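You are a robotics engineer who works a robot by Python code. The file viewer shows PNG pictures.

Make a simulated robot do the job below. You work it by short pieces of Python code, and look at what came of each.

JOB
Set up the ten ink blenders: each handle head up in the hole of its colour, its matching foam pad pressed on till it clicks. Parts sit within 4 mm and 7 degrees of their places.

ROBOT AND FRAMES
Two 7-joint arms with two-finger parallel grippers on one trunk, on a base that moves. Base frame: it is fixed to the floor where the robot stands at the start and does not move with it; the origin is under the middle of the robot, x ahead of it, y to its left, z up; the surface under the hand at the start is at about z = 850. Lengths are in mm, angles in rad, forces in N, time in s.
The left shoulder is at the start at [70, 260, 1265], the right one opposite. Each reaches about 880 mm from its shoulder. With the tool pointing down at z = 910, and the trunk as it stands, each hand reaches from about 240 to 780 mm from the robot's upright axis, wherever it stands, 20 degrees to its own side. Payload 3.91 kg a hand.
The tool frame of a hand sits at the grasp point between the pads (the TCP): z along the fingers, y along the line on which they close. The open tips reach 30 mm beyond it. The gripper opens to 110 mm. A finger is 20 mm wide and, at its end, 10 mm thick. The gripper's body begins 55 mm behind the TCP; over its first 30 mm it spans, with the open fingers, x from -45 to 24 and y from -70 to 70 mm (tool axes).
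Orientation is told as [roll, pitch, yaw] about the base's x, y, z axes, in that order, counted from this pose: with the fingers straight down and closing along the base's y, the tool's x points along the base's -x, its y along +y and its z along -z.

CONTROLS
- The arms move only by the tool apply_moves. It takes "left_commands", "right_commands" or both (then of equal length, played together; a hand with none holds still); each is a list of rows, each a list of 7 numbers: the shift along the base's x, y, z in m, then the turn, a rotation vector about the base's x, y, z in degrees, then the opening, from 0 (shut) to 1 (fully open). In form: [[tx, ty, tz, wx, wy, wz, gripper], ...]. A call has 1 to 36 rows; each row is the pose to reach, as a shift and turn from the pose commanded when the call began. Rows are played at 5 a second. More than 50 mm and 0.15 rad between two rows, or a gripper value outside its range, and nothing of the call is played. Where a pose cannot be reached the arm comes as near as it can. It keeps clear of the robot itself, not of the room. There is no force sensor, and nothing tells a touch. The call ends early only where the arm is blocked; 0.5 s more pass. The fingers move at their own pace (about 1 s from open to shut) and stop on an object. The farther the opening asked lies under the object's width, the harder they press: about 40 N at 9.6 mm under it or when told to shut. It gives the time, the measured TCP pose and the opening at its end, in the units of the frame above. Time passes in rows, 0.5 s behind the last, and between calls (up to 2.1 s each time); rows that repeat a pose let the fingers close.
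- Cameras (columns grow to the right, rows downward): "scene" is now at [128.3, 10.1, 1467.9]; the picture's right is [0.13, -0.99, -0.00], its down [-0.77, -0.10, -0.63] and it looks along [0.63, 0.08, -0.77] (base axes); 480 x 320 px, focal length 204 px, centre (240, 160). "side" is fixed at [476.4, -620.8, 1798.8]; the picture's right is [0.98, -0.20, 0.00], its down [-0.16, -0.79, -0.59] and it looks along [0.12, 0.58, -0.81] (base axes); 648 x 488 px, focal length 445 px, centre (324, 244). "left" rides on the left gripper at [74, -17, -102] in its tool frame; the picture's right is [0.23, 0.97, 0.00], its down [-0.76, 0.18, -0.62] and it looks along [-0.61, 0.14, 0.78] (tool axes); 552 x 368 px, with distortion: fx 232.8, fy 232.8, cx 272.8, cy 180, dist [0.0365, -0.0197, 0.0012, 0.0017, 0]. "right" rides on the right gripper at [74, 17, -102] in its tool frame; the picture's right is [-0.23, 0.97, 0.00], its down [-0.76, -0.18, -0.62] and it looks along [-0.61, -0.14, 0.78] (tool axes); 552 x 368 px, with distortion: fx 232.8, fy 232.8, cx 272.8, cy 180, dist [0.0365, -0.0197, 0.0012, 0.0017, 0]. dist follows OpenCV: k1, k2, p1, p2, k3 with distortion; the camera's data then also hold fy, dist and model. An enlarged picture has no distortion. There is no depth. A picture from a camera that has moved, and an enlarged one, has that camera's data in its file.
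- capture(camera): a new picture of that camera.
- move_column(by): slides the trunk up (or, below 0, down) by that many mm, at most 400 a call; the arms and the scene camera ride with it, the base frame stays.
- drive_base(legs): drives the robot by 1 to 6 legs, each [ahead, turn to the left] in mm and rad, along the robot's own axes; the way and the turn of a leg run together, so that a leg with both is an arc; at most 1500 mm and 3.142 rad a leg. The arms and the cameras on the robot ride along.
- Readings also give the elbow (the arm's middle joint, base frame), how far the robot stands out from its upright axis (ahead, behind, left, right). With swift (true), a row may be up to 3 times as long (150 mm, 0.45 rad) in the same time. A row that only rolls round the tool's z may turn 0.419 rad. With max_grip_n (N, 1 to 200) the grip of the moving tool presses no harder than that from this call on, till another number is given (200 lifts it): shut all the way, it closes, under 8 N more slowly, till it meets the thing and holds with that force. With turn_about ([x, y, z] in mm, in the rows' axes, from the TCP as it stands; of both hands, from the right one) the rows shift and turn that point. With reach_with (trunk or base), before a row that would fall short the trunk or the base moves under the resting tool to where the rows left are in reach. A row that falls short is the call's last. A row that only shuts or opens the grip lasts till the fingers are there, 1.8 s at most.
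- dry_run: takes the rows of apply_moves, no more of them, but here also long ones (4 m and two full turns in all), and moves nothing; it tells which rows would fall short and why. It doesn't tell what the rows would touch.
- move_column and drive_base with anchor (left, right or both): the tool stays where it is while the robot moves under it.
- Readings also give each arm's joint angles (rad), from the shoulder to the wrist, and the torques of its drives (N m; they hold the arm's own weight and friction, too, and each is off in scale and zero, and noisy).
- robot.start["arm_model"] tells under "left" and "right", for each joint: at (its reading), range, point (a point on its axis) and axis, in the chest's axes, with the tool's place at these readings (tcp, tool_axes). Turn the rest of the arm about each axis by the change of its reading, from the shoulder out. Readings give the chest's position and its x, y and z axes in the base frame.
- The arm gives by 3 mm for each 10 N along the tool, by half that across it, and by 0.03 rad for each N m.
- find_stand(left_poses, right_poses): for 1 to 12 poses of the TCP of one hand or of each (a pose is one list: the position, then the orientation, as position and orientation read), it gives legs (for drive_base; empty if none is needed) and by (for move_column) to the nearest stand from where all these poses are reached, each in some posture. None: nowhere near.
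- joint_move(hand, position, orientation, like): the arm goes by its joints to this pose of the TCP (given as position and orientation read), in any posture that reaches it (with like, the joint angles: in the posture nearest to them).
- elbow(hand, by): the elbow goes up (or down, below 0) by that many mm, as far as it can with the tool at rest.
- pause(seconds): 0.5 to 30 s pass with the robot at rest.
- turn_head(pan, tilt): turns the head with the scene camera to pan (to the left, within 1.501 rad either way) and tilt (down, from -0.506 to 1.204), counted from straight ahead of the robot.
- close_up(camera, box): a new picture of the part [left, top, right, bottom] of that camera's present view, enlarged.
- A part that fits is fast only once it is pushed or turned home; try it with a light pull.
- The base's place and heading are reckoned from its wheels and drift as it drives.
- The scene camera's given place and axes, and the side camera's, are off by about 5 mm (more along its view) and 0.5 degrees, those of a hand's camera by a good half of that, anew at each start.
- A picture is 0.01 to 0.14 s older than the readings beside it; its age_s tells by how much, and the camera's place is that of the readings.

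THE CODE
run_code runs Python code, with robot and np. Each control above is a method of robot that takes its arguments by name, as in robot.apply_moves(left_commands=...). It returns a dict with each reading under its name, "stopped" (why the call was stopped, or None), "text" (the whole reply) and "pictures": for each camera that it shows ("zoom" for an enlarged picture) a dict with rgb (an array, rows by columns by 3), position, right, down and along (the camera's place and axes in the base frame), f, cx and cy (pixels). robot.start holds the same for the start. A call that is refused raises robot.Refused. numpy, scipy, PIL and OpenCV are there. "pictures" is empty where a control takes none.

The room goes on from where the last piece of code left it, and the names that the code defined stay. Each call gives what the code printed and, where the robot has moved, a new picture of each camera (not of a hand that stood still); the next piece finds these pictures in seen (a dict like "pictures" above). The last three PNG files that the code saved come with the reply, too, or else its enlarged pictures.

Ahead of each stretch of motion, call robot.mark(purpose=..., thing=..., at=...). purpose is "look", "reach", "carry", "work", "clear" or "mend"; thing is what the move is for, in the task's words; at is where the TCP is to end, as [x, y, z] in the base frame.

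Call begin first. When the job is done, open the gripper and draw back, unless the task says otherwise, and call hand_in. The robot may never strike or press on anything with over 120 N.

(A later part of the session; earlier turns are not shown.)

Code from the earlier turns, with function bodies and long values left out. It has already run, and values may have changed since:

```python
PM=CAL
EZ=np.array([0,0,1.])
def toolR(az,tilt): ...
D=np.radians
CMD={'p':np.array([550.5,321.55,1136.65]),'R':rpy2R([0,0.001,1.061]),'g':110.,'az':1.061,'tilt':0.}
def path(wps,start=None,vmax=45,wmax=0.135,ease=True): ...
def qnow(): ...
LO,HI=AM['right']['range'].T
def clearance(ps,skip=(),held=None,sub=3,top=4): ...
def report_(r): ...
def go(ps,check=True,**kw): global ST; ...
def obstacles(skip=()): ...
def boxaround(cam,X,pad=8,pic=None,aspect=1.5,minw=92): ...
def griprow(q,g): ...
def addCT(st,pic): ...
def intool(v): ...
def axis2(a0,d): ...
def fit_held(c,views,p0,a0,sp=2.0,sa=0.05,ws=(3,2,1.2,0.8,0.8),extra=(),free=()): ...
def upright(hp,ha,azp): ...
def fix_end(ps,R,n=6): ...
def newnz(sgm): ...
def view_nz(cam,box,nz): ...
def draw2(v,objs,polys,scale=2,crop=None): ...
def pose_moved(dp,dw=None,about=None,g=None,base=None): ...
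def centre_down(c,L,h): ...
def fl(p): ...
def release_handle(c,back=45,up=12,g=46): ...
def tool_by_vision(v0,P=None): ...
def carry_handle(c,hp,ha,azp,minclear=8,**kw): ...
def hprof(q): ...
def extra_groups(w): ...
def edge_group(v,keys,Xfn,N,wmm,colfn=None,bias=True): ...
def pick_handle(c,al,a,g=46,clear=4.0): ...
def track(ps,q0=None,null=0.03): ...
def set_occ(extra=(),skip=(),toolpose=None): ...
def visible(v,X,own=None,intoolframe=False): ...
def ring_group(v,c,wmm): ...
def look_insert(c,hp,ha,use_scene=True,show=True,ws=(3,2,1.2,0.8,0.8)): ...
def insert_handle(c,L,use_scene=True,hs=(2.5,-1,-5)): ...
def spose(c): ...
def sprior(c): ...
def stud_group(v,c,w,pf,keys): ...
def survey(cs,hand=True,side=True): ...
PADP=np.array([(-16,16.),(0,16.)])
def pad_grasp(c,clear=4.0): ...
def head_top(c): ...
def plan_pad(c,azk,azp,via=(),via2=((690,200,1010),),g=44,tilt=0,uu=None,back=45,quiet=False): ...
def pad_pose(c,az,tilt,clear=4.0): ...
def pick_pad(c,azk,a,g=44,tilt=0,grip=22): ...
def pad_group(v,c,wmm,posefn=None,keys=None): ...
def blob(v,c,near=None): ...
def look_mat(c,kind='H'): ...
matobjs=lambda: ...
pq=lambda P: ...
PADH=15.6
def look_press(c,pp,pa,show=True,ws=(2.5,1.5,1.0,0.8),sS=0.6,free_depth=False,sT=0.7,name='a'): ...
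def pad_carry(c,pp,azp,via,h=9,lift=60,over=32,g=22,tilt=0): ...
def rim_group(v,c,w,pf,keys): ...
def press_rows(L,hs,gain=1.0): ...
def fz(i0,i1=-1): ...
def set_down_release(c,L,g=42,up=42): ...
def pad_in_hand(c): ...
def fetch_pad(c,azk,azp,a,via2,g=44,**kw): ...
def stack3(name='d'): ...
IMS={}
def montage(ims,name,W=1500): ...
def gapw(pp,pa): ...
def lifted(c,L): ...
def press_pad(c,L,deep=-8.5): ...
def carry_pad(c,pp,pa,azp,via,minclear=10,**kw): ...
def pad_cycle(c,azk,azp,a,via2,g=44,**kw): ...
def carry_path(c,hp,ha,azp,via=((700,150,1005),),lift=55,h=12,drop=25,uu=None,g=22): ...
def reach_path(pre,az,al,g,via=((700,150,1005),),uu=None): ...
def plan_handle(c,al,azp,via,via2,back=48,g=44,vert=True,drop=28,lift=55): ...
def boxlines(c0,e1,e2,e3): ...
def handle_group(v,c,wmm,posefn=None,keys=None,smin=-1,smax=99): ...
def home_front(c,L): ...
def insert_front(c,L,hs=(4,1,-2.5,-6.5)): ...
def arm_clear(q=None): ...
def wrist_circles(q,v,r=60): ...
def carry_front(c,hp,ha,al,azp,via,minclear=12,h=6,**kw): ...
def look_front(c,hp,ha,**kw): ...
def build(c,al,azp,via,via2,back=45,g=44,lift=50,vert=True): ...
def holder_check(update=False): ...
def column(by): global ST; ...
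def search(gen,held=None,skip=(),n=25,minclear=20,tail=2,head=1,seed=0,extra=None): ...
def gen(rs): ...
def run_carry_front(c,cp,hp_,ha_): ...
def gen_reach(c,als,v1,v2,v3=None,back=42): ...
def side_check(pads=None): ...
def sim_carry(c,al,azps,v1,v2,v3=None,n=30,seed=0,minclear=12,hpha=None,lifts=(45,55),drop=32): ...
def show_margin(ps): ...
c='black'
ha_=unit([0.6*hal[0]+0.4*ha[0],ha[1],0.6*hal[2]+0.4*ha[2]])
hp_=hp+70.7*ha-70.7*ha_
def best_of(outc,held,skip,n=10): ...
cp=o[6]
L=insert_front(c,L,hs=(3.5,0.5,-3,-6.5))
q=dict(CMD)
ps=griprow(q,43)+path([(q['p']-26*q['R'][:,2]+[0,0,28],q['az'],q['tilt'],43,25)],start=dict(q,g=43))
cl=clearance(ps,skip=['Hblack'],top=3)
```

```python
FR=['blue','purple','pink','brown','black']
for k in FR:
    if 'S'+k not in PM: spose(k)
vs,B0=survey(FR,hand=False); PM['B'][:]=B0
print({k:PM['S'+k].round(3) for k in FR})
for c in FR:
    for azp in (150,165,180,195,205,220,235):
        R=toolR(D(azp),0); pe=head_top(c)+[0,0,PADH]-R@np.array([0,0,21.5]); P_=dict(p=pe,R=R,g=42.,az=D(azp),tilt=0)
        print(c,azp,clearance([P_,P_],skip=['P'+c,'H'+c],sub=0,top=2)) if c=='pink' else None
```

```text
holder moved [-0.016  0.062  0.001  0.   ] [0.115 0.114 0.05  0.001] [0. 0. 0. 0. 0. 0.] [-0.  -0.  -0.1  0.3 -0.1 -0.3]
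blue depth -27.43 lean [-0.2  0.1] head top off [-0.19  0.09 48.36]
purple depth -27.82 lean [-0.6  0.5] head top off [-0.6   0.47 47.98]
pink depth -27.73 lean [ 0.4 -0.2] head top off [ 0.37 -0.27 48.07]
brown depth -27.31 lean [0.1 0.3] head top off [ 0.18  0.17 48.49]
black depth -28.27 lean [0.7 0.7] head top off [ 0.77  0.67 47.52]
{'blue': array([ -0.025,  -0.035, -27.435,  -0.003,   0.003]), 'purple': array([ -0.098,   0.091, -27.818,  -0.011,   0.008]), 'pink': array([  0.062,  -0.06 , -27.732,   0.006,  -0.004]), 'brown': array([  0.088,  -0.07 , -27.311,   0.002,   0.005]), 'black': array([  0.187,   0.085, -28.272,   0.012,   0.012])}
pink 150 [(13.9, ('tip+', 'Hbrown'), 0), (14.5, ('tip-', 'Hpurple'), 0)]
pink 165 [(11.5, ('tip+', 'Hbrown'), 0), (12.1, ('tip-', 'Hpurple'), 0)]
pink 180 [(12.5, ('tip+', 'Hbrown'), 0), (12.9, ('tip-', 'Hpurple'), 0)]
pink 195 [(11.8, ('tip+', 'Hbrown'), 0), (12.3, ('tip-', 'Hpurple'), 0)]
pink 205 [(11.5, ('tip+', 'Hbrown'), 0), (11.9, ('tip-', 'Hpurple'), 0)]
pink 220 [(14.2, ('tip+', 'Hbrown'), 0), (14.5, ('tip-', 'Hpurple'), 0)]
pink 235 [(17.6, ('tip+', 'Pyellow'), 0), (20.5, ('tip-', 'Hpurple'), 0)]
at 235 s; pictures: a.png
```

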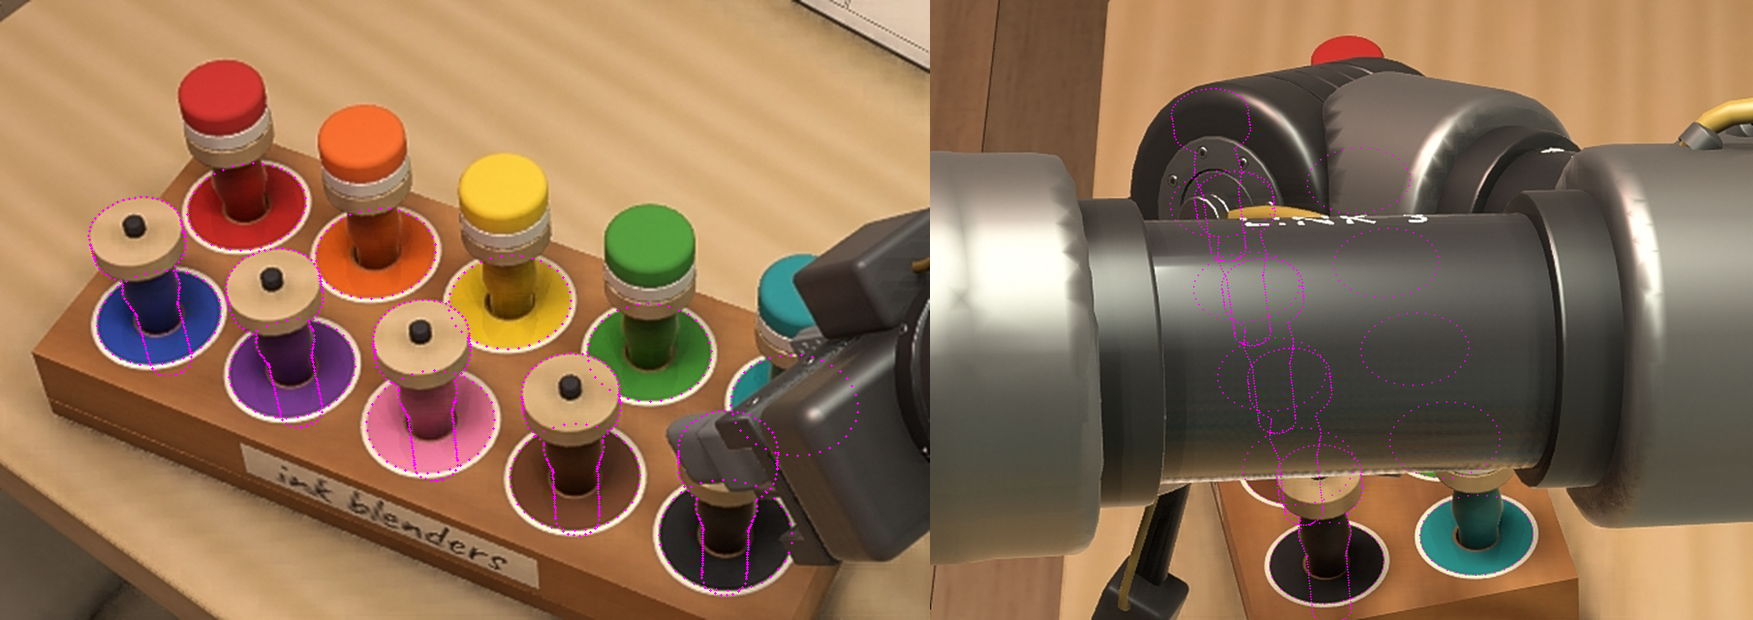

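```python
for k in FR: PM['S'+k][2]=-28.1; PM['S'+k][3:]*=0.5
def gen_pad(c,azks,*V,g=44,back=45):
    def gen(rs):
        u=rs.uniform; azk=u(*azks); pg=pad_pose(c,D(azk),0); par=[tuple(u(*x) for x in vv) for vv in V]
        return par+[tuple([azk]+[0]*(len(par[0])-1))],reach_path(pg+[0,0,back],D(azk),0,g,par)
    return gen
for azk in (140,160,180,200,220):
    pg=pad_pose('black',D(azk),0); P_=dict(p=pg,R=toolR(D(azk),0),g=44.,az=D(azk),tilt=0); print(azk,[x for x in clearance([P_,P_],skip=['Pblack'],sub=0,top=8) if x[1][1]!='mat'][:2])
out=search(gen_pad('black',(150,195),((590,650),(190,250),(1000,1020),(.05,.3),(.25,.6)),((630,690),(-40,40),(955,985),(.4,.8),(.8,1.0))),n=40,minclear=25)
show_margin(out[0][6]); print(clearance(out[0][6],top=3))
```

```text
140 [(95.3, ('fing-', 'Pblue'), 0), (97.8, ('tip-', 'Pblue'), 0)]
160 [(103.5, ('fing+', 'Pblue'), 0), (104.6, ('fing-', 'Pblue'), 0)]
180 [(93.5, ('fing+', 'Pblue'), 0), (96.4, ('tip+', 'Pblue'), 0)]
200 [(82.0, ('fing+', 'Pblue'), 0), (87.0, ('tip+', 'Pblue'), 0)]
220 [(75.1, ('fing+', 'Pblue'), 0), (81.5, ('tip+', 'Pblue'), 0)]
40 of 40 pass
(np.False_, -0.12, 17, np.float64(0.25), (38.5, ('tip+', 'Pblack'), 12)) [[641.44, 192.02, 1014.59, 0.09, 0.55], [662.49, -16.02, 967.68, 0.41, 0.82], [150.12, 0.0, 0.0, 0.0, 0.0]]
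(np.False_, -0.12, 17, np.float64(0.25), (41.6, ('tip+', 'Pteal'), 0)) [[617.02, 237.78, 1004.61, 0.06, 0.39], [641.91, -32.74, 972.41, 0.52, 0.93], [156.76, 0.0, 0.0, 0.0, 0.0]]
(np.False_, -0.12, 17, np.float64(0.26), (43.7, ('tip+', 'Pblack'), 12)) [[643.42, 203.63, 1012.46, 0.07, 0.54], [677.23, -20.85, 981.29, 0.42, 0.87], [167.62, 0.0, 0.0, 0.0, 0.0]]
[ 540.  276. 1000.] 71 -38 [ 1.39  1.14 -1.84  2.4  -0.8  -0.9   2.29] 4 0.11
[ 577.  257. 1007.] 72 -32 [ 1.48  1.24 -1.83  2.33 -0.9  -0.65  2.24] 4 0.18
[ 612.  233. 1012.] 74 -25 [ 1.54  1.31 -1.81  2.24 -0.99 -0.43  2.14] 4 0.27
[ 639.  200. 1015.] 77 -20 [ 1.58  1.38 -1.8   2.17 -1.08 -0.28  2.01] 4 0.34
[ 648.  158. 1011.] 81 -16 [ 1.59  1.46 -1.8   2.16 -1.13 -0.2   1.86] 5 0.33
[ 654.  117. 1001.] 86 -13 [ 1.58  1.55 -1.81  2.15 -1.15 -0.16  1.69] 5 0.32
[659.  76. 990.] 91 -11 [ 1.55  1.63 -1.83  2.14 -1.14 -0.14  1.5 ] 5 0.32
[661.  35. 978.] 96 -9 [ 1.51  1.72 -1.84  2.12 -1.13 -0.12  1.31] 5 0.34
[662.  -7. 969.] 102 -8 [ 1.48  1.8  -1.86  2.1  -1.11 -0.11  1.1 ] 5 0.35
[661. -50. 963.] 108 -6 [ 1.44  1.88 -1.87  2.08 -1.1  -0.1   0.9 ] 5 0.37
[656. -92. 957.] 114 -5 [ 1.4   1.96 -1.89  2.06 -1.07 -0.1   0.7 ] 5 0.4
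[ 647. -133.  952.] 120 -3 [ 1.36  2.04 -1.92  2.05 -1.02 -0.1   0.49] 5 0.45
[ 635. -174.  947.] 127 -2 [ 1.33  2.12 -1.96  2.04 -0.96 -0.1   0.27] 2 0.45
[ 620. -214.  944.] 133 -1 [ 1.3   2.19 -2.02  2.02 -0.9  -0.1   0.05] 2 0.37
[ 603. -253.  941.] 140 -1 [ 1.28  2.27 -2.08  2.   -0.83 -0.1  -0.17] 2 0.29
[ 584. -292.  939.] 147 0 [ 1.27  2.35 -2.14  1.97 -0.77 -0.07 -0.4 ] 2 0.22
[ 574. -311.  938.] 150 0 [ 1.26  2.38 -2.17  1.95 -0.73 -0.05 -0.52] 2 0.19
[(31.2, ('tip+', 'Hblack'), 0), (32.2, ('tip-', 'Pteal'), 0), (33.2, ('tip+', 'Pblack'), 16)]
at 235 s; pictures: scene, side
```

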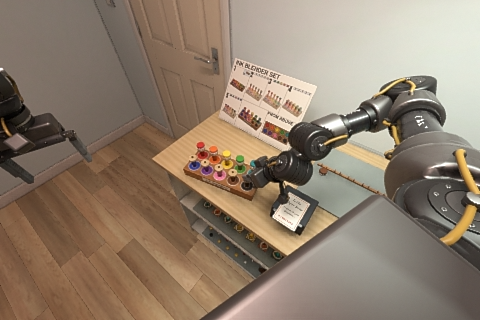

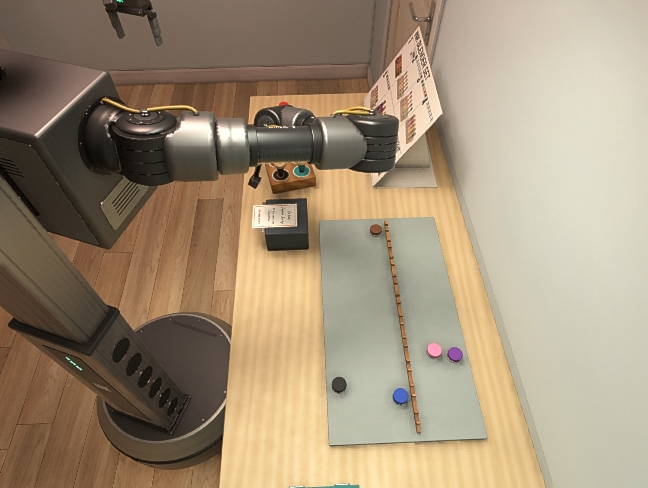

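```python
via=out[0][5][:2]; azk=D(out[0][5][2][0])
for azp,via2 in ((205,((640,-20,975),(625,200,1008))),(170,((640,-20,975),(625,200,1008))),(205,((610,150,1000),))):
    a=plan_pad('black',azk,D(azp),via=via,via2=via2)
O=obstacles(); print(O['label'].min(0),O['label'].max(0),O['printer'].min(0),O['printer'].max(0),LO,HI)
```

```text
black 17 19 [ 9 10 20 21] OK every row is in reach
   reach [(31.2, ('tip+', 'Hblack'), 0), (32.2, ('tip-', 'Pteal'), 0)] 
   pick [] 
   carry [(15.3, ('held', 'Hblack'), 14), (20.8, ('tip+', 'Hblack'), 14)] 
   press [(9.4, ('tip-', 'Hbrown'), 0), (27.3, ('fing-', 'Hbrown'), 0)]
   q pick [ 1.37  2.32 -2.33  1.86 -0.66 -0.09 -0.55] q place [ 1.56  0.75 -1.82  1.94 -1.33 -0.1   0.24] err 0.0 arm [('board', 568), ('wall', 328), ('printer', 352), ('row', 573)]
black 17 19 [ 9 10 20 21] OK every row is in reach
   reach [(31.2, ('tip+', 'Hblack'), 0), (32.2, ('tip-', 'Pteal'), 0)] 
   pick [] 
   carry [(15.3, ('held', 'Hblack'), 14), (20.7, ('tip+', 'Hblack'), 14)] 
   press [(9.4, ('tip-', 'Hbrown'), 0), (27.4, ('fing-', 'Hbrown'), 0)]
   q pick [ 1.37  2.32 -2.33  1.86 -0.66 -0.09 -0.55] q place [ 1.55  0.75 -1.82  1.94 -1.33 -0.1   0.85] err 0.0 arm [('board', 568), ('wall', 328), ('printer', 352), ('row', 573)]
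black 17 19 [ 9 10 20 21] OK every row is in reach
   reach [(31.2, ('tip+', 'Hblack'), 0), (32.2, ('tip-', 'Pteal'), 0)] 
   pick [] 
   carry [(15.0, ('held', 'Hblack'), 14), (20.5, ('tip+', 'Hblack'), 14)] 
   press [(9.4, ('tip-', 'Hbrown'), 0), (27.3, ('fing-', 'Hbrown'), 0)]
   q pick [ 1.37  2.32 -2.33  1.86 -0.66 -0.09 -0.55] q place [ 1.55  0.75 -1.82  1.94 -1.33 -0.1   0.24] err 0.0 arm [('board', 568), ('wall', 328), ('printer', 352), ('row', 573)]
[430.52   84.744 920.   ] [541.278 181.189 930.   ] [457.006  57.413 852.   ] [585.061 193.747 928.   ] [-1.152 -0.401 -2.566  0.035 -1.466 -2.007 -3.002] [2.967 2.566 2.566 2.513 1.466 2.007 3.002]
at 235 s; pictures: scene, side
```

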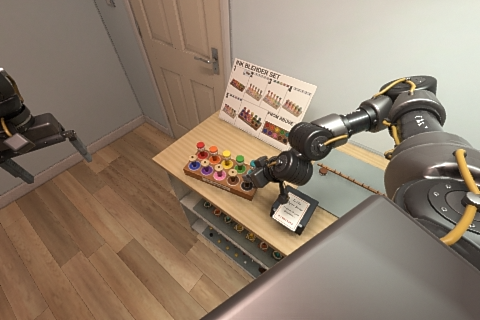

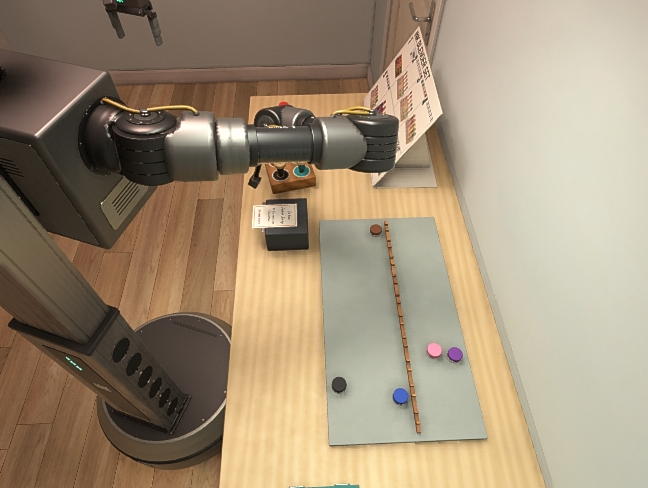

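```python
c='black'; a=out[0][6]
L=fetch_pad(c,azk,D(205),a,((612,150,1002),))
```

```text
t 238.4 stopped None | p [ 575.7 -311.6  940. ] err [ 1.9 -1.1  2. ] [-2.  2. -0.] grip 43.1 | q [ 1.36  2.44 -2.1   1.94 -0.9  -0.07 -0.56] elbow [ 410. -385. 1354.] chest 1312.9
look black edges 123 median 0.06 tool by vision - cmd [0.71 0.93 1.9 ] nz [-0.7  0.5 -0.5 -0.3 -0.6 -0.2]
t 240.3 stopped None | p [ 572.9 -311.7  893.1] err [-0.4 -0.6  1.2] [-1.  4. -0.] grip 30.7 | q [ 1.47  2.4  -2.25  1.86 -0.83 -0.12 -0.6 ] elbow [ 419. -381. 1322.] chest 1312.9
pad in tool [ 0.91 -0.11 18.56] [-0.004  0.004 -1.   ] [-0.  -0.7  0.9  0.6 -0.1 -0.1] 1 84 0.04
carry 19 [(15.0, ('held', 'Hblack'), 15), (21.1, ('tip+', 'Hblack'), 15), (21.2, ('tip-', 'Hblack'), 15)]
t 244.7 stopped None | p [530.2 314.1 980.7] err [-0.2  1.3 -0.4] [-1. -0. -3.] grip 30.7 | q [ 1.69  0.71 -2.03  1.96 -1.19 -0.05  0.28] elbow [ 657.  135. 1339.] chest 1312.7
pad-head [1.28 0.59 8.8 ] lean pad [-0.2 -0.1] handle [-0.2  0.5] depth -28.09 | slip [-0.01  0.07 -0.03] | tool-cmd [ 0.94  0.75 -0.22] nz [ 0.7 -0.6  0.2  2.3  0.2 -1.9] [(23, 0.23), (53, 0.14), None, (16, 0.06), None, (40, 0.11), (60, 0.04)]
at 245 s; pictures: scene, right, side, 1103_zoom.png, 1104_zoom.png, 1105_zoom.png
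```

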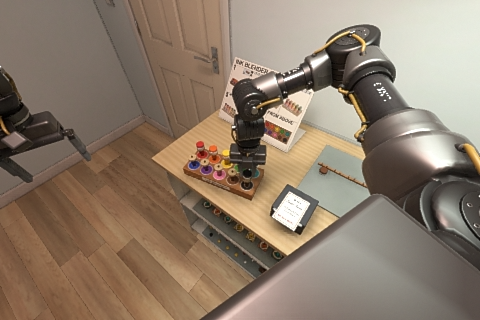

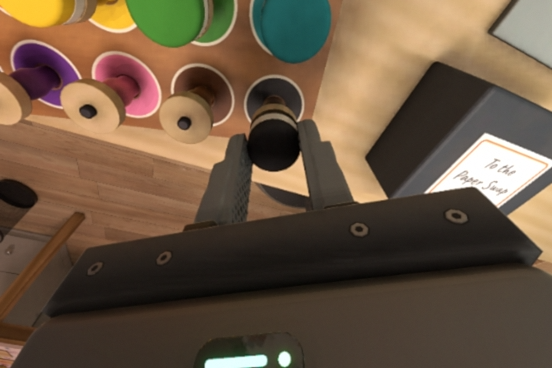

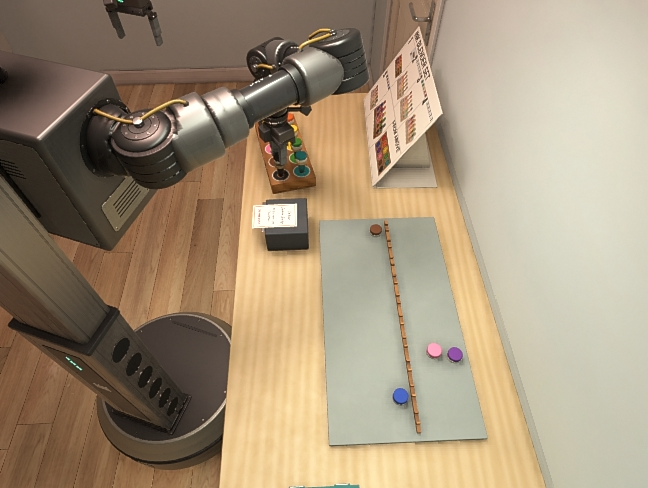

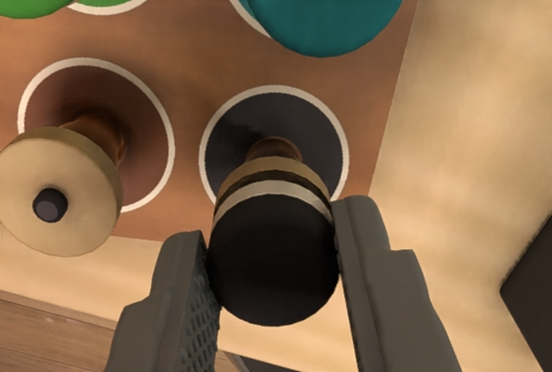

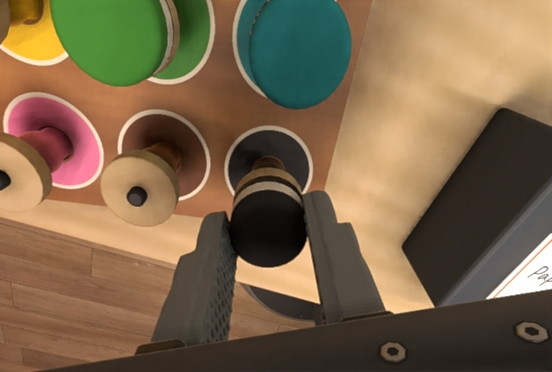

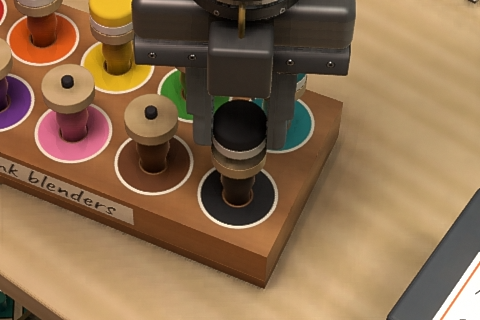

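```python
IMS['_e'].save('a.png')
assert np.hypot(*L['e'][:2])<3.5 and L['e'][2]>6
L=press_pad(c,L)
```

```text
t 245.8 stopped None | p [530.9 311.4 971.3] err [ 1.8 -0.8 -1. ] [ 0.  0. -3.] grip 30.7 | q [ 1.67  0.71 -2.03  1.96 -1.18 -0.07  0.27] elbow [ 652.  138. 1329.] chest 1312.7
pad-head [ 0.44 -0.17  0.63] lean pad [ 0.  -0.2] handle [-0.3  0.2] depth -28.06 | slip [-0.02  0.01  0.05] | tool-cmd [0.92 0.48 0.48] nz [-0.8  1.8 -1.   1.5 -1.8 -2.4] [(17, 0.25), (32, 0.37), None, None, None, (27, 0.11), (61, 0.05)]
t 246.8 stopped None | p [528.2 311.5 970.9] err [-0.9 -0.7  7.8] [ 3. -5. -3.] grip 30.7 | q [ 1.67  0.7  -2.03  1.95 -1.18 -0.08  0.27] elbow [ 654.  138. 1330.] chest 1313.2
force 23.2
pad-head [-0.07  0.1   0.18] lean pad [-0.4 -0.2] handle [-1.4 -0.5] depth -28.12 | slip [-0.02 -0.   -0.03] | tool-cmd [-0.56  0.02  9.05] nz [-0.6 -0.1 -0.1  2.5 -0.6 -1.8] [(22, 0.1), (27, 0.32), None, (16, 0.53), None, (20, 0.07), (61, 0.05)]
t 247.7 stopped None | p [528.9 313.  979.7] err [-0.2  0.8  1.6] [ 0. -1. -3.] grip 30.7 | q [ 1.68  0.71 -2.02  1.97 -1.19 -0.06  0.28] elbow [ 652.  137. 1333.] chest 1312.7
pad-head [0.2  0.26 1.2 ] lean pad [-0.3 -0.1] handle [-1.4 -0.4] depth -21.86 | slip [ 0.02 -0.01 -0.2 ] | tool-cmd [-0.35  0.16  1.14] nz [-0.2  0.   0.5  2.1 -1.6 -0.6] [(20, 0.07), (32, 0.59), None, None, None, (18, 0.08), (59, 0.05)]
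joint width: set on 1.05 pressed 0.69 pulled 0.77 lifted 7.2 HOLDS True
at 248 s; pictures: scene, side, a.png, d.png
```

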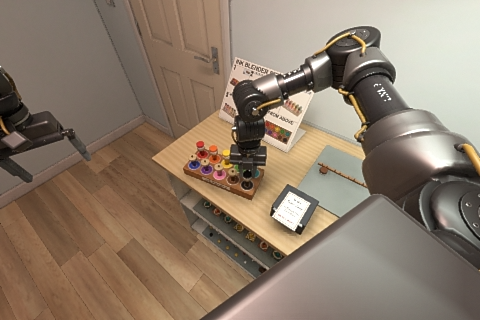

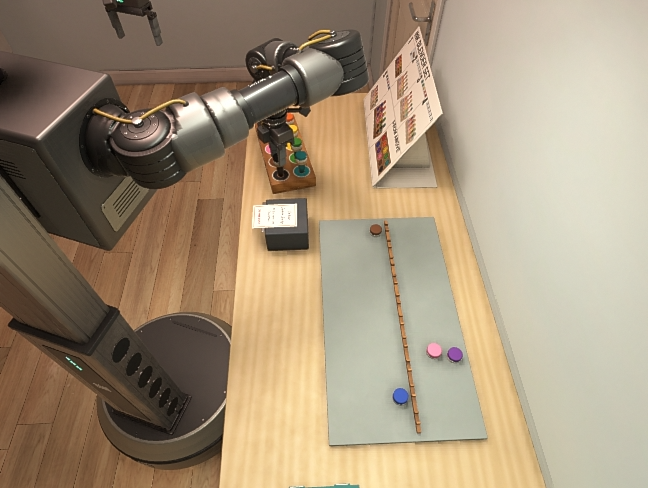

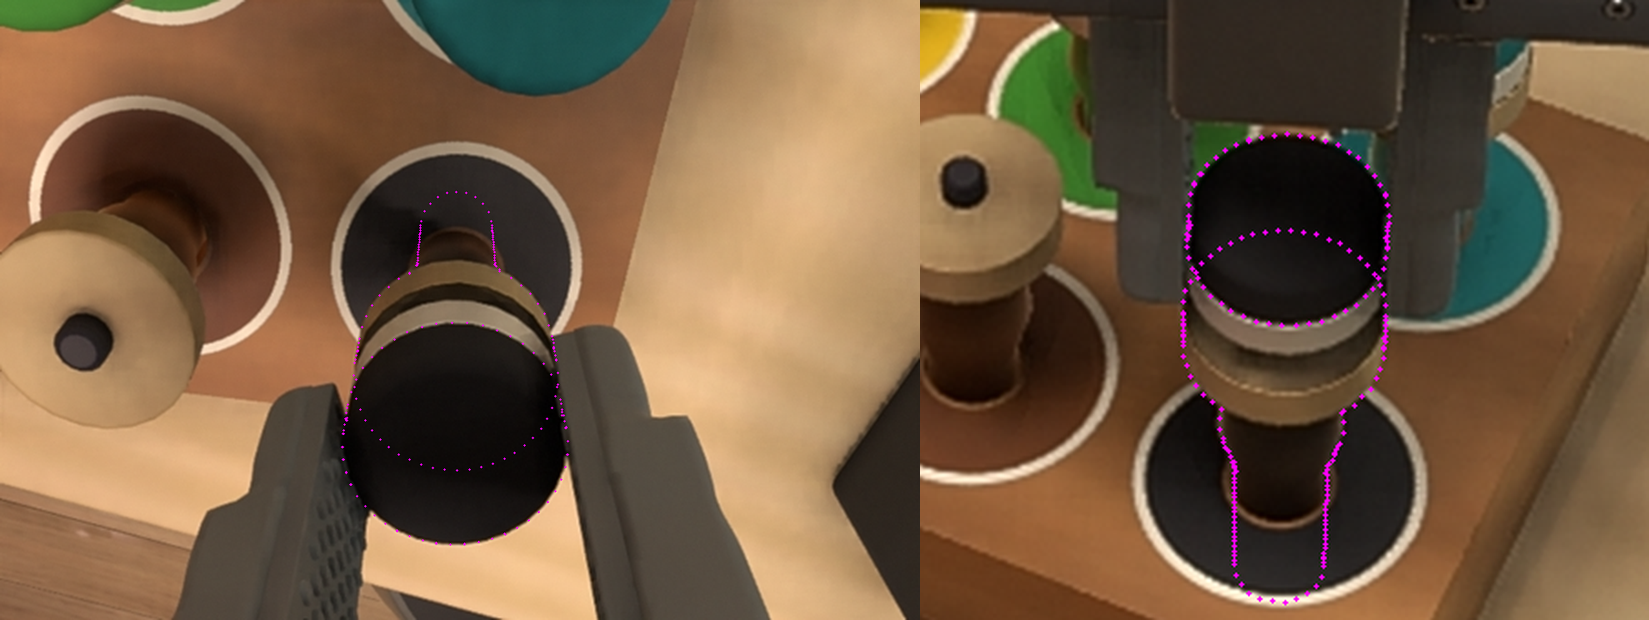

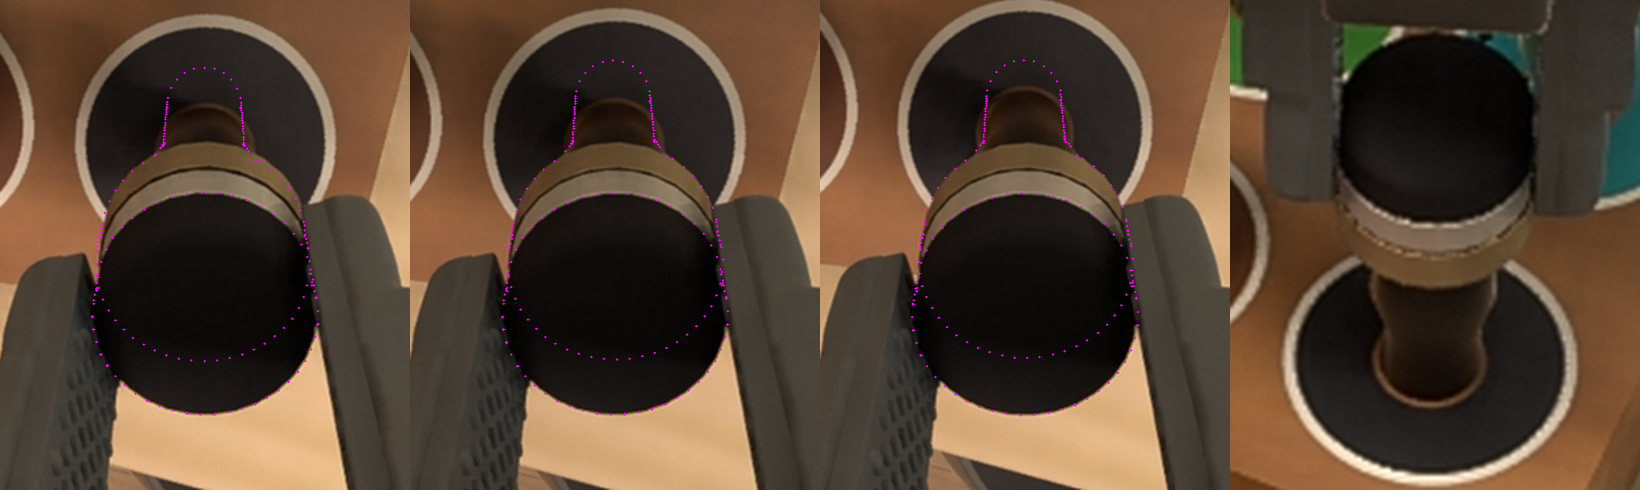

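```python
set_down_release(c,L)
def azk_table(c,azks=(130,145,160,175,190,205,220,235),g=44.):
    for azk in azks:
        pg=pad_pose(c,D(azk),0); P_=dict(p=pg,R=toolR(D(azk),0),g=g,az=D(azk),tilt=0); print(c,azk,[x for x in clearance([P_,P_],skip=['P'+c],sub=0,top=10) if x[1][1]!='mat'][:2])
azk_table('brown')
side_check()
```

```text
t 248.4 stopped None | p [530.6 311.7 970.6] err [ 0.6 -0.7  0.6] [-0.  1. -3.] grip 30.7 | q [ 1.67  0.71 -2.02  1.95 -1.18 -0.07  0.27] elbow [ 654.  135. 1326.] chest 1312.9
t 250.0 stopped None | p [ 529.8  311.6 1011.6] err [-0.2 -0.8 -0.4] [ 0. -1. -3.] grip 41.3 | q [ 1.77  0.72 -2.01  2.01 -1.23  0.    0.31] elbow [ 656.  128. 1358.] chest 1312.2
brown 130 [(0.0, ('tip-', 'rail'), 0), (13.0, ('fing-', 'rail'), 0)]
brown 145 [(4.2, ('tip-', 'rail'), 0), (13.0, ('fing-', 'rail'), 0)]
brown 160 [(11.3, ('tip-', 'rail'), 0), (15.0, ('fing-', 'rail'), 0)]
brown 175 [(15.6, ('tip+', 'rail'), 0), (17.9, ('fing+', 'rail'), 0)]
brown 190 [(7.9, ('tip+', 'rail'), 0), (13.3, ('fing+', 'rail'), 0)]
brown 205 [(1.8, ('tip+', 'rail'), 0), (13.0, ('fing+', 'rail'), 0)]
brown 220 [(0.0, ('tip+', 'rail'), 0), (13.0, ('fing+', 'rail'), 0)]
brown 235 [(0.0, ('tip+', 'rail'), 0), (13.0, ('fing+', 'rail'), 0)]
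pad blue [-0.06 -0.07] 117 0.05
pad purple [-0.04 -0.1 ] 117 0.05
pad pink [-0.1  -0.01] 119 0.08
pad brown [0.02 0.  ] 117 0.07
at 250 s; pictures: scene, right, side, 1131_zoom.png, 1132_zoom.png, 1133_zoom.png
```

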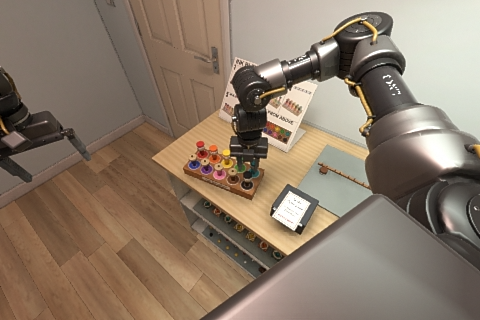

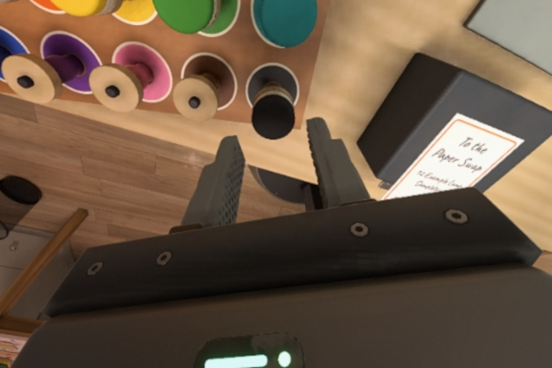

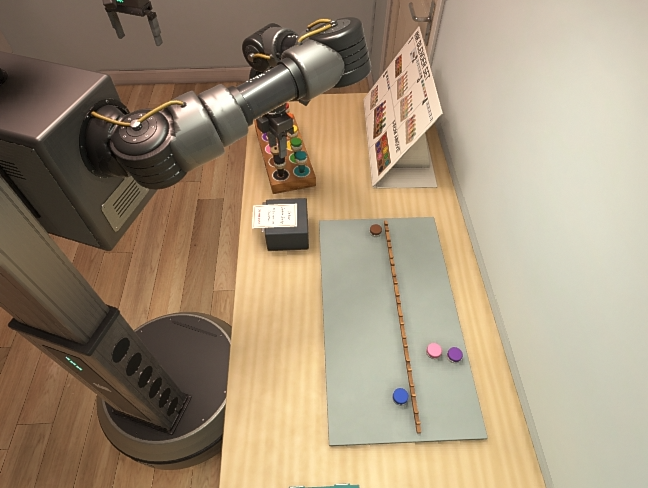

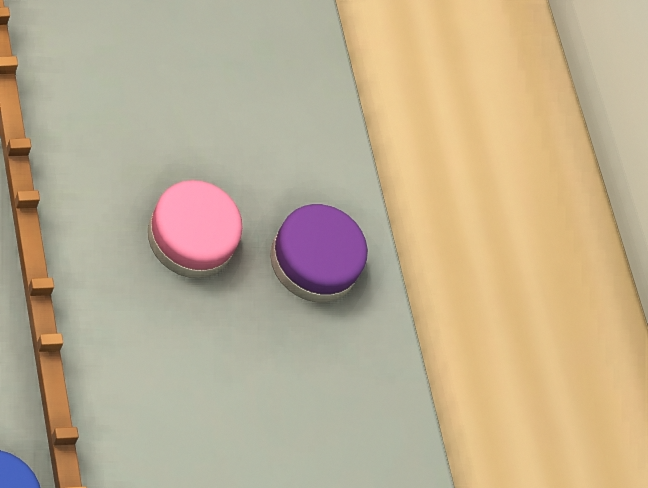

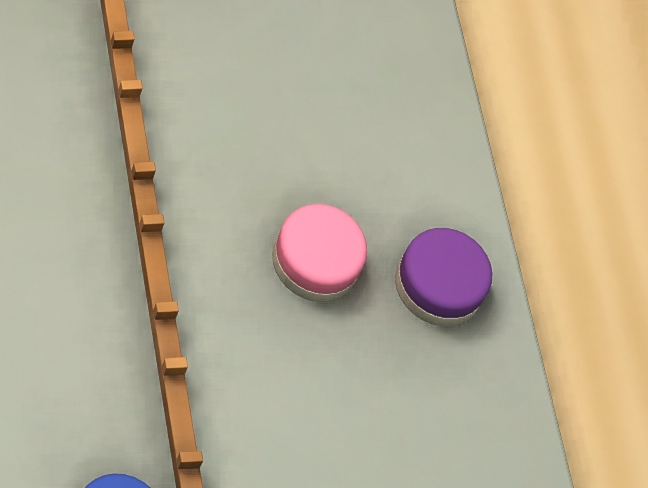

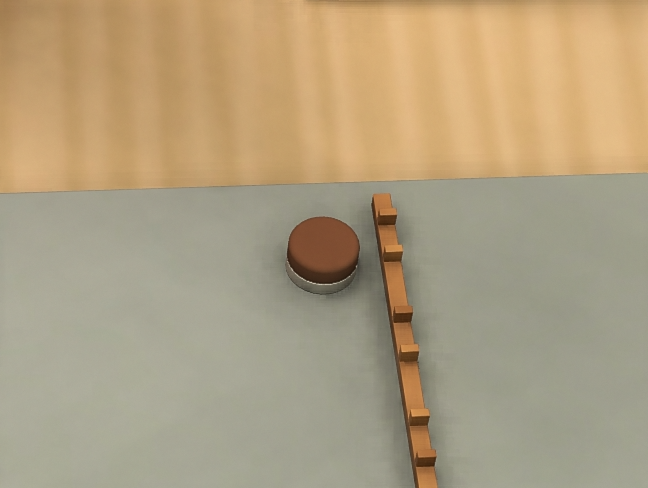

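```python
c='brown'; azk=D(171); via=((640,215,1008),); via2=((660,240,1016),)
a=plan_pad(c,azk,D(205),via=via,via2=via2); show_margin(a)
```

```text
brown 9 13 [ 5  6 13 14] OK every row is in reach
   reach [(28.2, ('tip-', 'Pteal'), 1), (28.4, ('tip-', 'Pblack'), 1)] 
   pick [(17.1, ('tip-', 'rail'), 1), (17.7, ('tip+', 'rail'), 1)] 
   carry [(14.9, ('held', 'Hbrown'), 8), (20.5, ('tip+', 'Hbrown'), 8)] 
   press [(9.6, ('tip+', 'Pblack'), 0), (9.7, ('tip-', 'Hpink'), 0)]
   q pick [ 1.56  1.34 -2.16  1.6  -0.96 -0.02 -0.1 ] q place [ 1.68  0.58 -2.01  1.77 -1.18  0.02  0.23] err 0.0 arm [('board', 155), ('wall', 205), ('printer', 199), ('row', 256)]
[ 547.  299. 1012.] 203 0 [ 1.78  0.78 -2.03  2.02 -1.22 -0.    0.3 ] 5 0.24
[ 579.  272. 1011.] 199 0 [ 1.8   0.88 -2.06  2.02 -1.23 -0.    0.27] 5 0.24
[ 611.  243. 1010.] 194 0 [ 1.82  0.99 -2.08  2.   -1.24 -0.    0.22] 5 0.23
[ 641.  214. 1008.] 190 0 [ 1.83  1.09 -2.11  1.98 -1.25 -0.    0.17] 5 0.22
[ 670.  184. 1001.] 186 0 [ 1.84  1.18 -2.13  1.93 -1.25 -0.01  0.12] 5 0.21
[697. 154. 988.] 181 0 [ 1.83  1.26 -2.14  1.87 -1.24 -0.02  0.06] 5 0.23
[722. 124. 970.] 177 0 [ 1.8   1.32 -2.15  1.79 -1.2  -0.03 -0.01] 5 0.26
[745.  95. 949.] 173 0 [ 1.75  1.37 -2.17  1.71 -1.15 -0.02 -0.06] 5 0.32
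[756.  80. 938.] 171 0 [ 1.71  1.39 -2.17  1.66 -1.11 -0.02 -0.09] 5 0.35
at 250 s; pictures: scene, side
```

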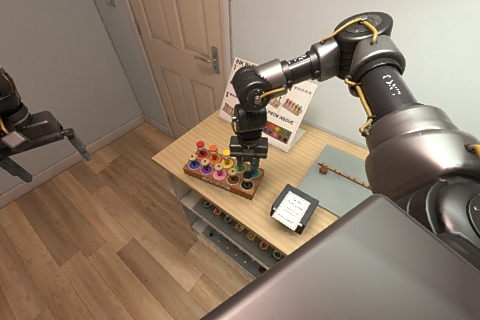

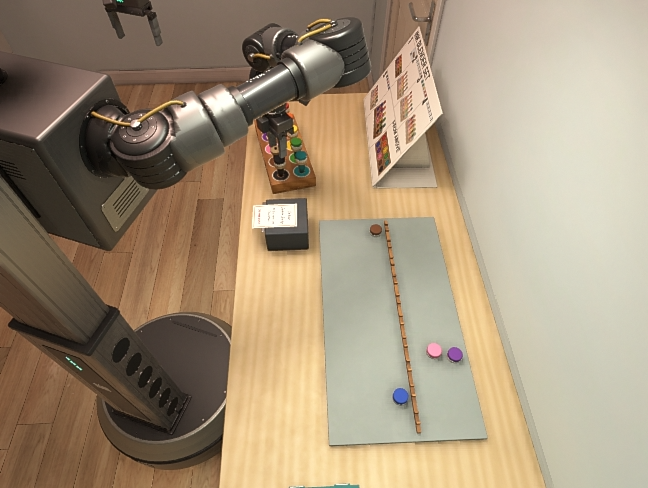

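```python
L=pad_cycle(c,azk,D(205),a,via2)
```

```text
t 252.2 stopped None | p [755.6  79.  937. ] err [ 0.  -1.4 -1. ] [2. 6. 2.] grip 43.5 | q [ 1.64  1.39 -2.09  1.64 -1.12 -0.01 -0.11] elbow [ 675. -115. 1307.] chest 1316.7
look brown edges 121 median 0.04 tool by vision - cmd [ 0.49  0.02 -0.15] nz [-0.6 -0.4  0.5  0.3 -0.5 -0.2]
t 253.8 stopped None | p [755.2  79.9 892.8] err [-0.1 -0.5 -0.3] [3. 1. 1.] grip 30.3 | q [ 1.51  1.34 -2.12  1.58 -0.96 -0.02 -0.11] elbow [ 675.  -99. 1292.] chest 1316.7
pad in tool [ 0.28 -0.12 17.84] [ 0.    -0.004 -1.   ] [ 0.  -0.2  0.3  0.3 -0.1 -0. ] 1 97 0.06
carry 13 [(14.9, ('held', 'Hbrown'), 9), (20.3, ('tip-', 'Hbrown'), 9), (20.4, ('tip+', 'Hbrown'), 9)]
t 256.9 stopped None | p [524.1 368.3 981.9] err [-2.2 -2.3  1.6] [-1. -4.  3.] grip 30.5 | q [ 1.68  0.58 -2.    1.78 -1.2   0.01  0.23] elbow [ 631.  179. 1332.] chest 1313.0
pad-head [-0.58 -2.45 11.33] lean pad [-0.   0.3] handle [-0.   0.6] depth -28.12 | slip [-0.05  0.03  0.14] | tool-cmd [-0.37 -1.8   2.44] nz [-0.9 -0.1 -1.2  2.4 -1.2 -0.8] [(33, 0.12), (65, 0.19), None, (15, 0.06), None, (97, 0.1), (73, 0.05)]
t 258.0 stopped None | p [527.2 372.4 970.7] err [ 0.3 -0.6  1.7] [-3. -3.  1.] grip 30.5 | q [ 1.65  0.57 -2.    1.74 -1.18  0.    0.21] elbow [ 633.  182. 1326.] chest 1312.7
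pad-head [-0.04 -0.01  0.83] lean pad [0.2 0.3] handle [-0.   1.6] depth -28.22 | slip [0.01 0.01 0.02] | tool-cmd [-0.07 -0.86  3.16] nz [ 0.4  1.3 -0.9  1.8 -1.3 -2.1] [(26, 0.14), (52, 0.15), None, None, None, (98, 0.12), (73, 0.05)]
t 258.8 stopped None | p [527.3 371.2 970. ] err [ 0.4 -1.8 10.3] [ 0. -8.  1.] grip 30.4 | q [ 1.65  0.57 -2.    1.73 -1.18 -0.    0.2 ] elbow [ 629.  185. 1325.] chest 1312.5
force 19.4
pad-head [-0.13 -0.1   0.32] lean pad [0.1 0.3] handle [-0.5  2.1] depth -28.31 | slip [-0.01 -0.01 -0.23] | tool-cmd [-0.68 -0.36 11.64] nz [ 0.7  0.6 -1.3  2.1 -0.8  0.8] [(23, 0.07), (53, 0.18), None, None, None, (93, 0.11), (73, 0.05)]
t 259.7 stopped None | p [526.3 373.1 974.1] err [-0.6  0.1 -0.6] [-1. -4.  2.] grip 30.4 | q [ 1.66  0.57 -2.    1.74 -1.19  0.    0.21] elbow [ 629.  182. 1328.] chest 1312.9
pad-head [0.51 0.29 2.21] lean pad [0.5 0.6] handle [-1.   1.9] depth -27.29 | slip [ 0.01 -0.04 -0.3 ] | tool-cmd [-0.25  0.25 -0.74] nz [ 0.1  0.1  1.6  1.1 -1.4 -1.4] [(23, 0.04), (56, 0.42), None, None, None, (96, 0.13), (73, 0.05)]
joint width: set on 0.92 pressed 0.77 pulled 0.79 lifted 2.8 HOLDS False
at 260 s; pictures: scene, right, side, d.png
```

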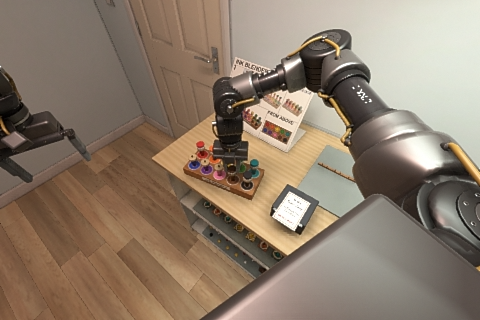

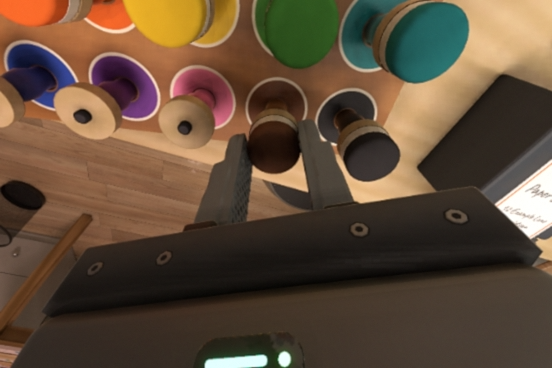

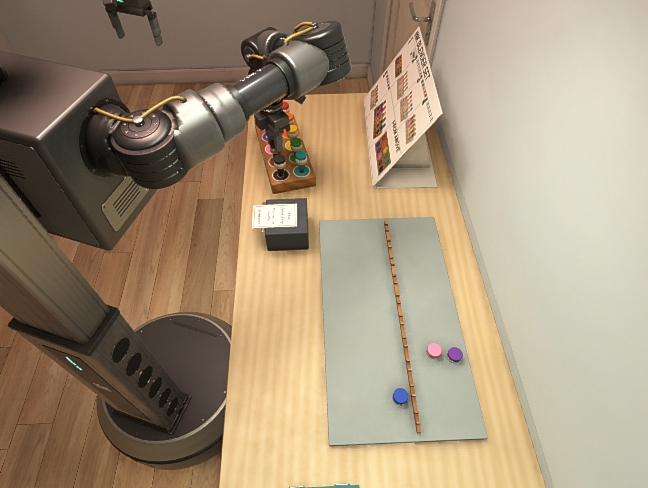

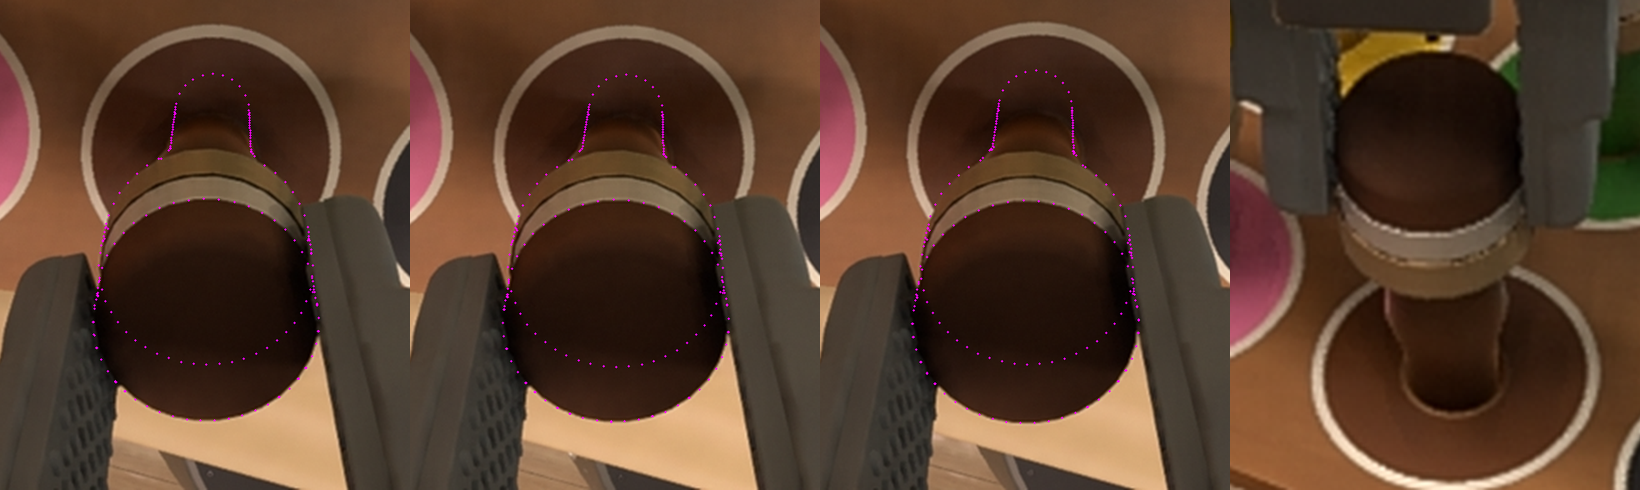

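```python
print(PM['S'+c]); set_down_release(c,L)
azk_table('pink',(130,145,160,175,190,205)); side_check()
```

```text
[  0.669   0.747 -25.525  -0.017   0.032]
t 260.3 stopped None | p [526.2 371.6 971.6] err [-0.8  0.2  0.6] [ 0. -3.  4.] grip 30.4 | q [ 1.65  0.58 -2.    1.74 -1.18 -0.    0.21] elbow [ 630.  182. 1326.] chest 1313.1
t 261.7 stopped None | p [ 525.8  371.4 1012.2] err [-1.2 -0.  -0.8] [ 0. -3.  2.] grip 41.6 | q [ 1.73  0.59 -1.98  1.79 -1.23  0.05  0.24] elbow [ 635.  175. 1354.] chest 1316.5
pink 130 [(14.4, ('tip-', 'Ppurple'), 0), (17.3, ('fing-', 'Ppurple'), 0)]
pink 145 [(20.5, ('tip-', 'Ppurple'), 0), (21.9, ('fing-', 'Ppurple'), 0)]
pink 160 [(24.8, ('tip+', 'Ppurple'), 0), (25.7, ('fing+', 'Ppurple'), 0)]
pink 175 [(18.5, ('tip+', 'Ppurple'), 0), (20.3, ('fing+', 'Ppurple'), 0)]
pink 190 [(12.4, ('tip+', 'Ppurple'), 0), (16.1, ('fing+', 'Ppurple'), 0)]
pink 205 [(5.0, ('tip+', 'Ppurple'), 0), (13.1, ('fing+', 'Ppurple'), 0)]
pad blue [-0.06 -0.08] 117 0.05
pad purple [-0.04 -0.1 ] 117 0.05
pad pink [-0.11 -0.01] 119 0.08
at 262 s; pictures: scene, right, side, 1173_zoom.png, 1174_zoom.png, 1175_zoom.png
```

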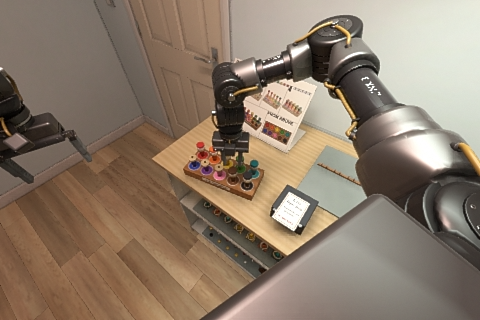

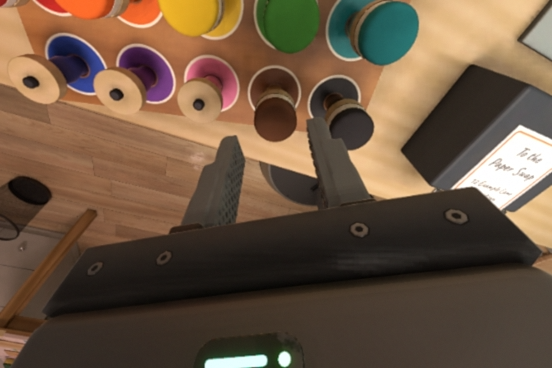

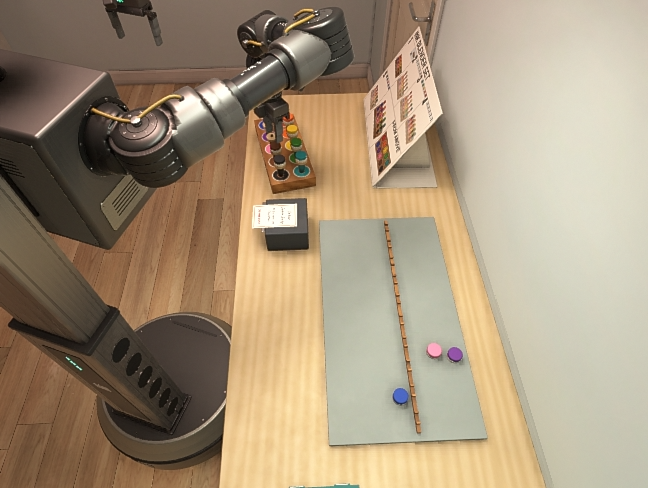

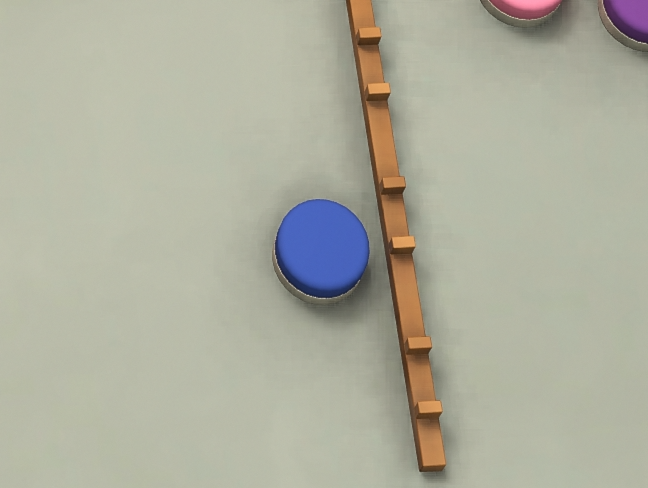

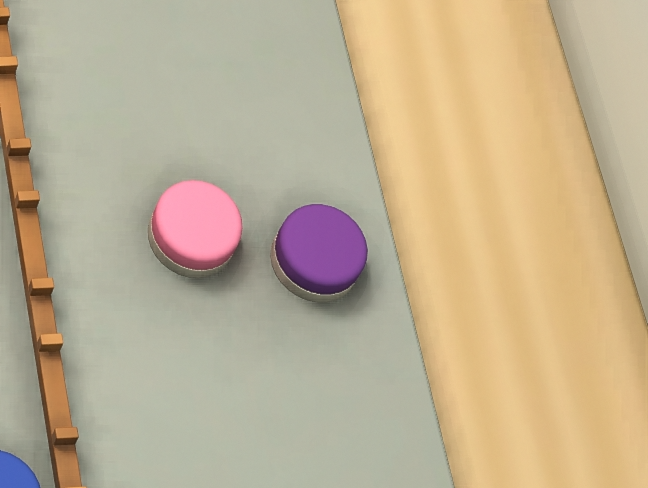

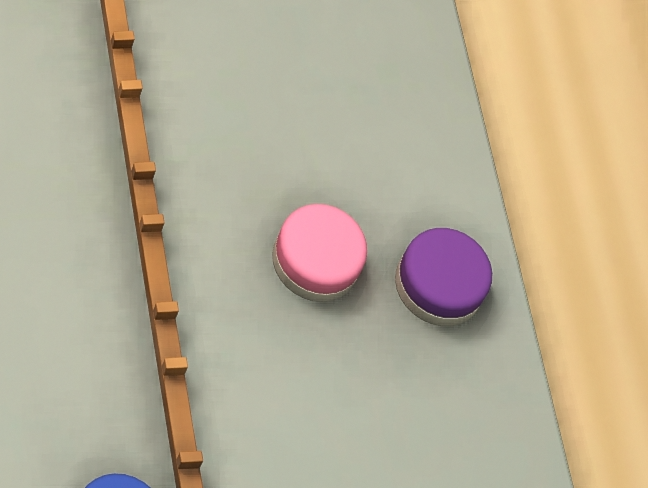

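```python
c='pink'; azk=D(162); via=((640,190,1010),); via2=((640,220,1016),)
a=plan_pad(c,azk,D(205),via=via,via2=via2)
def carry_preview(c,azk,azp,via2,a,**kw):
    R=toolR(azk,0); top=np.r_[PM['P'+c],PM['PQ'][0]]; pg=pad_pose(c,azk,0); b=path([(pg,azk,0,22,18)],a[-1]); pp=R.T@(top-pg)
    keep=dict(CMD); CMD.update(b[-1])
    try:
        cp=pad_carry(c,pp,azp,via2,**kw); CMD.update(cp[1]); print(clearance(cp[2:-1],skip=['P'+c,'H'+c],held=(pp,R.T@EZ,PADP),top=3))
    finally: CMD.update(keep)
    Q,er=track(a+b+cp); mg=np.minimum(Q-LO,HI-Q); print('margin',mg.min(0).round(2),'wall',min(arm_clear(q)[0][1][1] for q in Q[len(a)-2:len(a)+len(b)+3]))
    return cp
cp=carry_preview(c,azk,D(205),via2,a)
```

```text
pink 17 21 [ 9 10 21 22] OK every row is in reach
   reach [(28.7, ('tip-', 'Pteal'), 3), (29.7, ('tip+', 'Pteal'), 1)] 
   pick [(24.0, ('tip+', 'Ppurple'), 1), (24.9, ('fing+', 'Ppurple'), 1)] 
   carry [(15.4, ('held', 'Hpink'), 16), (20.9, ('tip-', 'Hpink'), 16)] 
   press [(9.4, ('tip+', 'Pbrown'), 0), (9.9, ('tip-', 'Hpurple'), 0)]
   q pick [ 1.75  1.86 -2.38  1.09 -0.97  0.23 -0.88] q place [ 1.6   0.46 -1.89  1.5  -1.26  0.05  0.1 ] err 0.0 arm [('board', 447), ('wall', 115), ('printer', 383), ('row', 572)]
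[(21.2, ('tip+', 'Pbrown'), 17), (26.4, ('held', 'Pbrown'), 17), (27.9, ('held', 'Pgreen'), 15)]
margin [1.06 0.61 0.19 0.48 0.01 1.78 2.07] wall 115
at 262 s; pictures: scene, side
```

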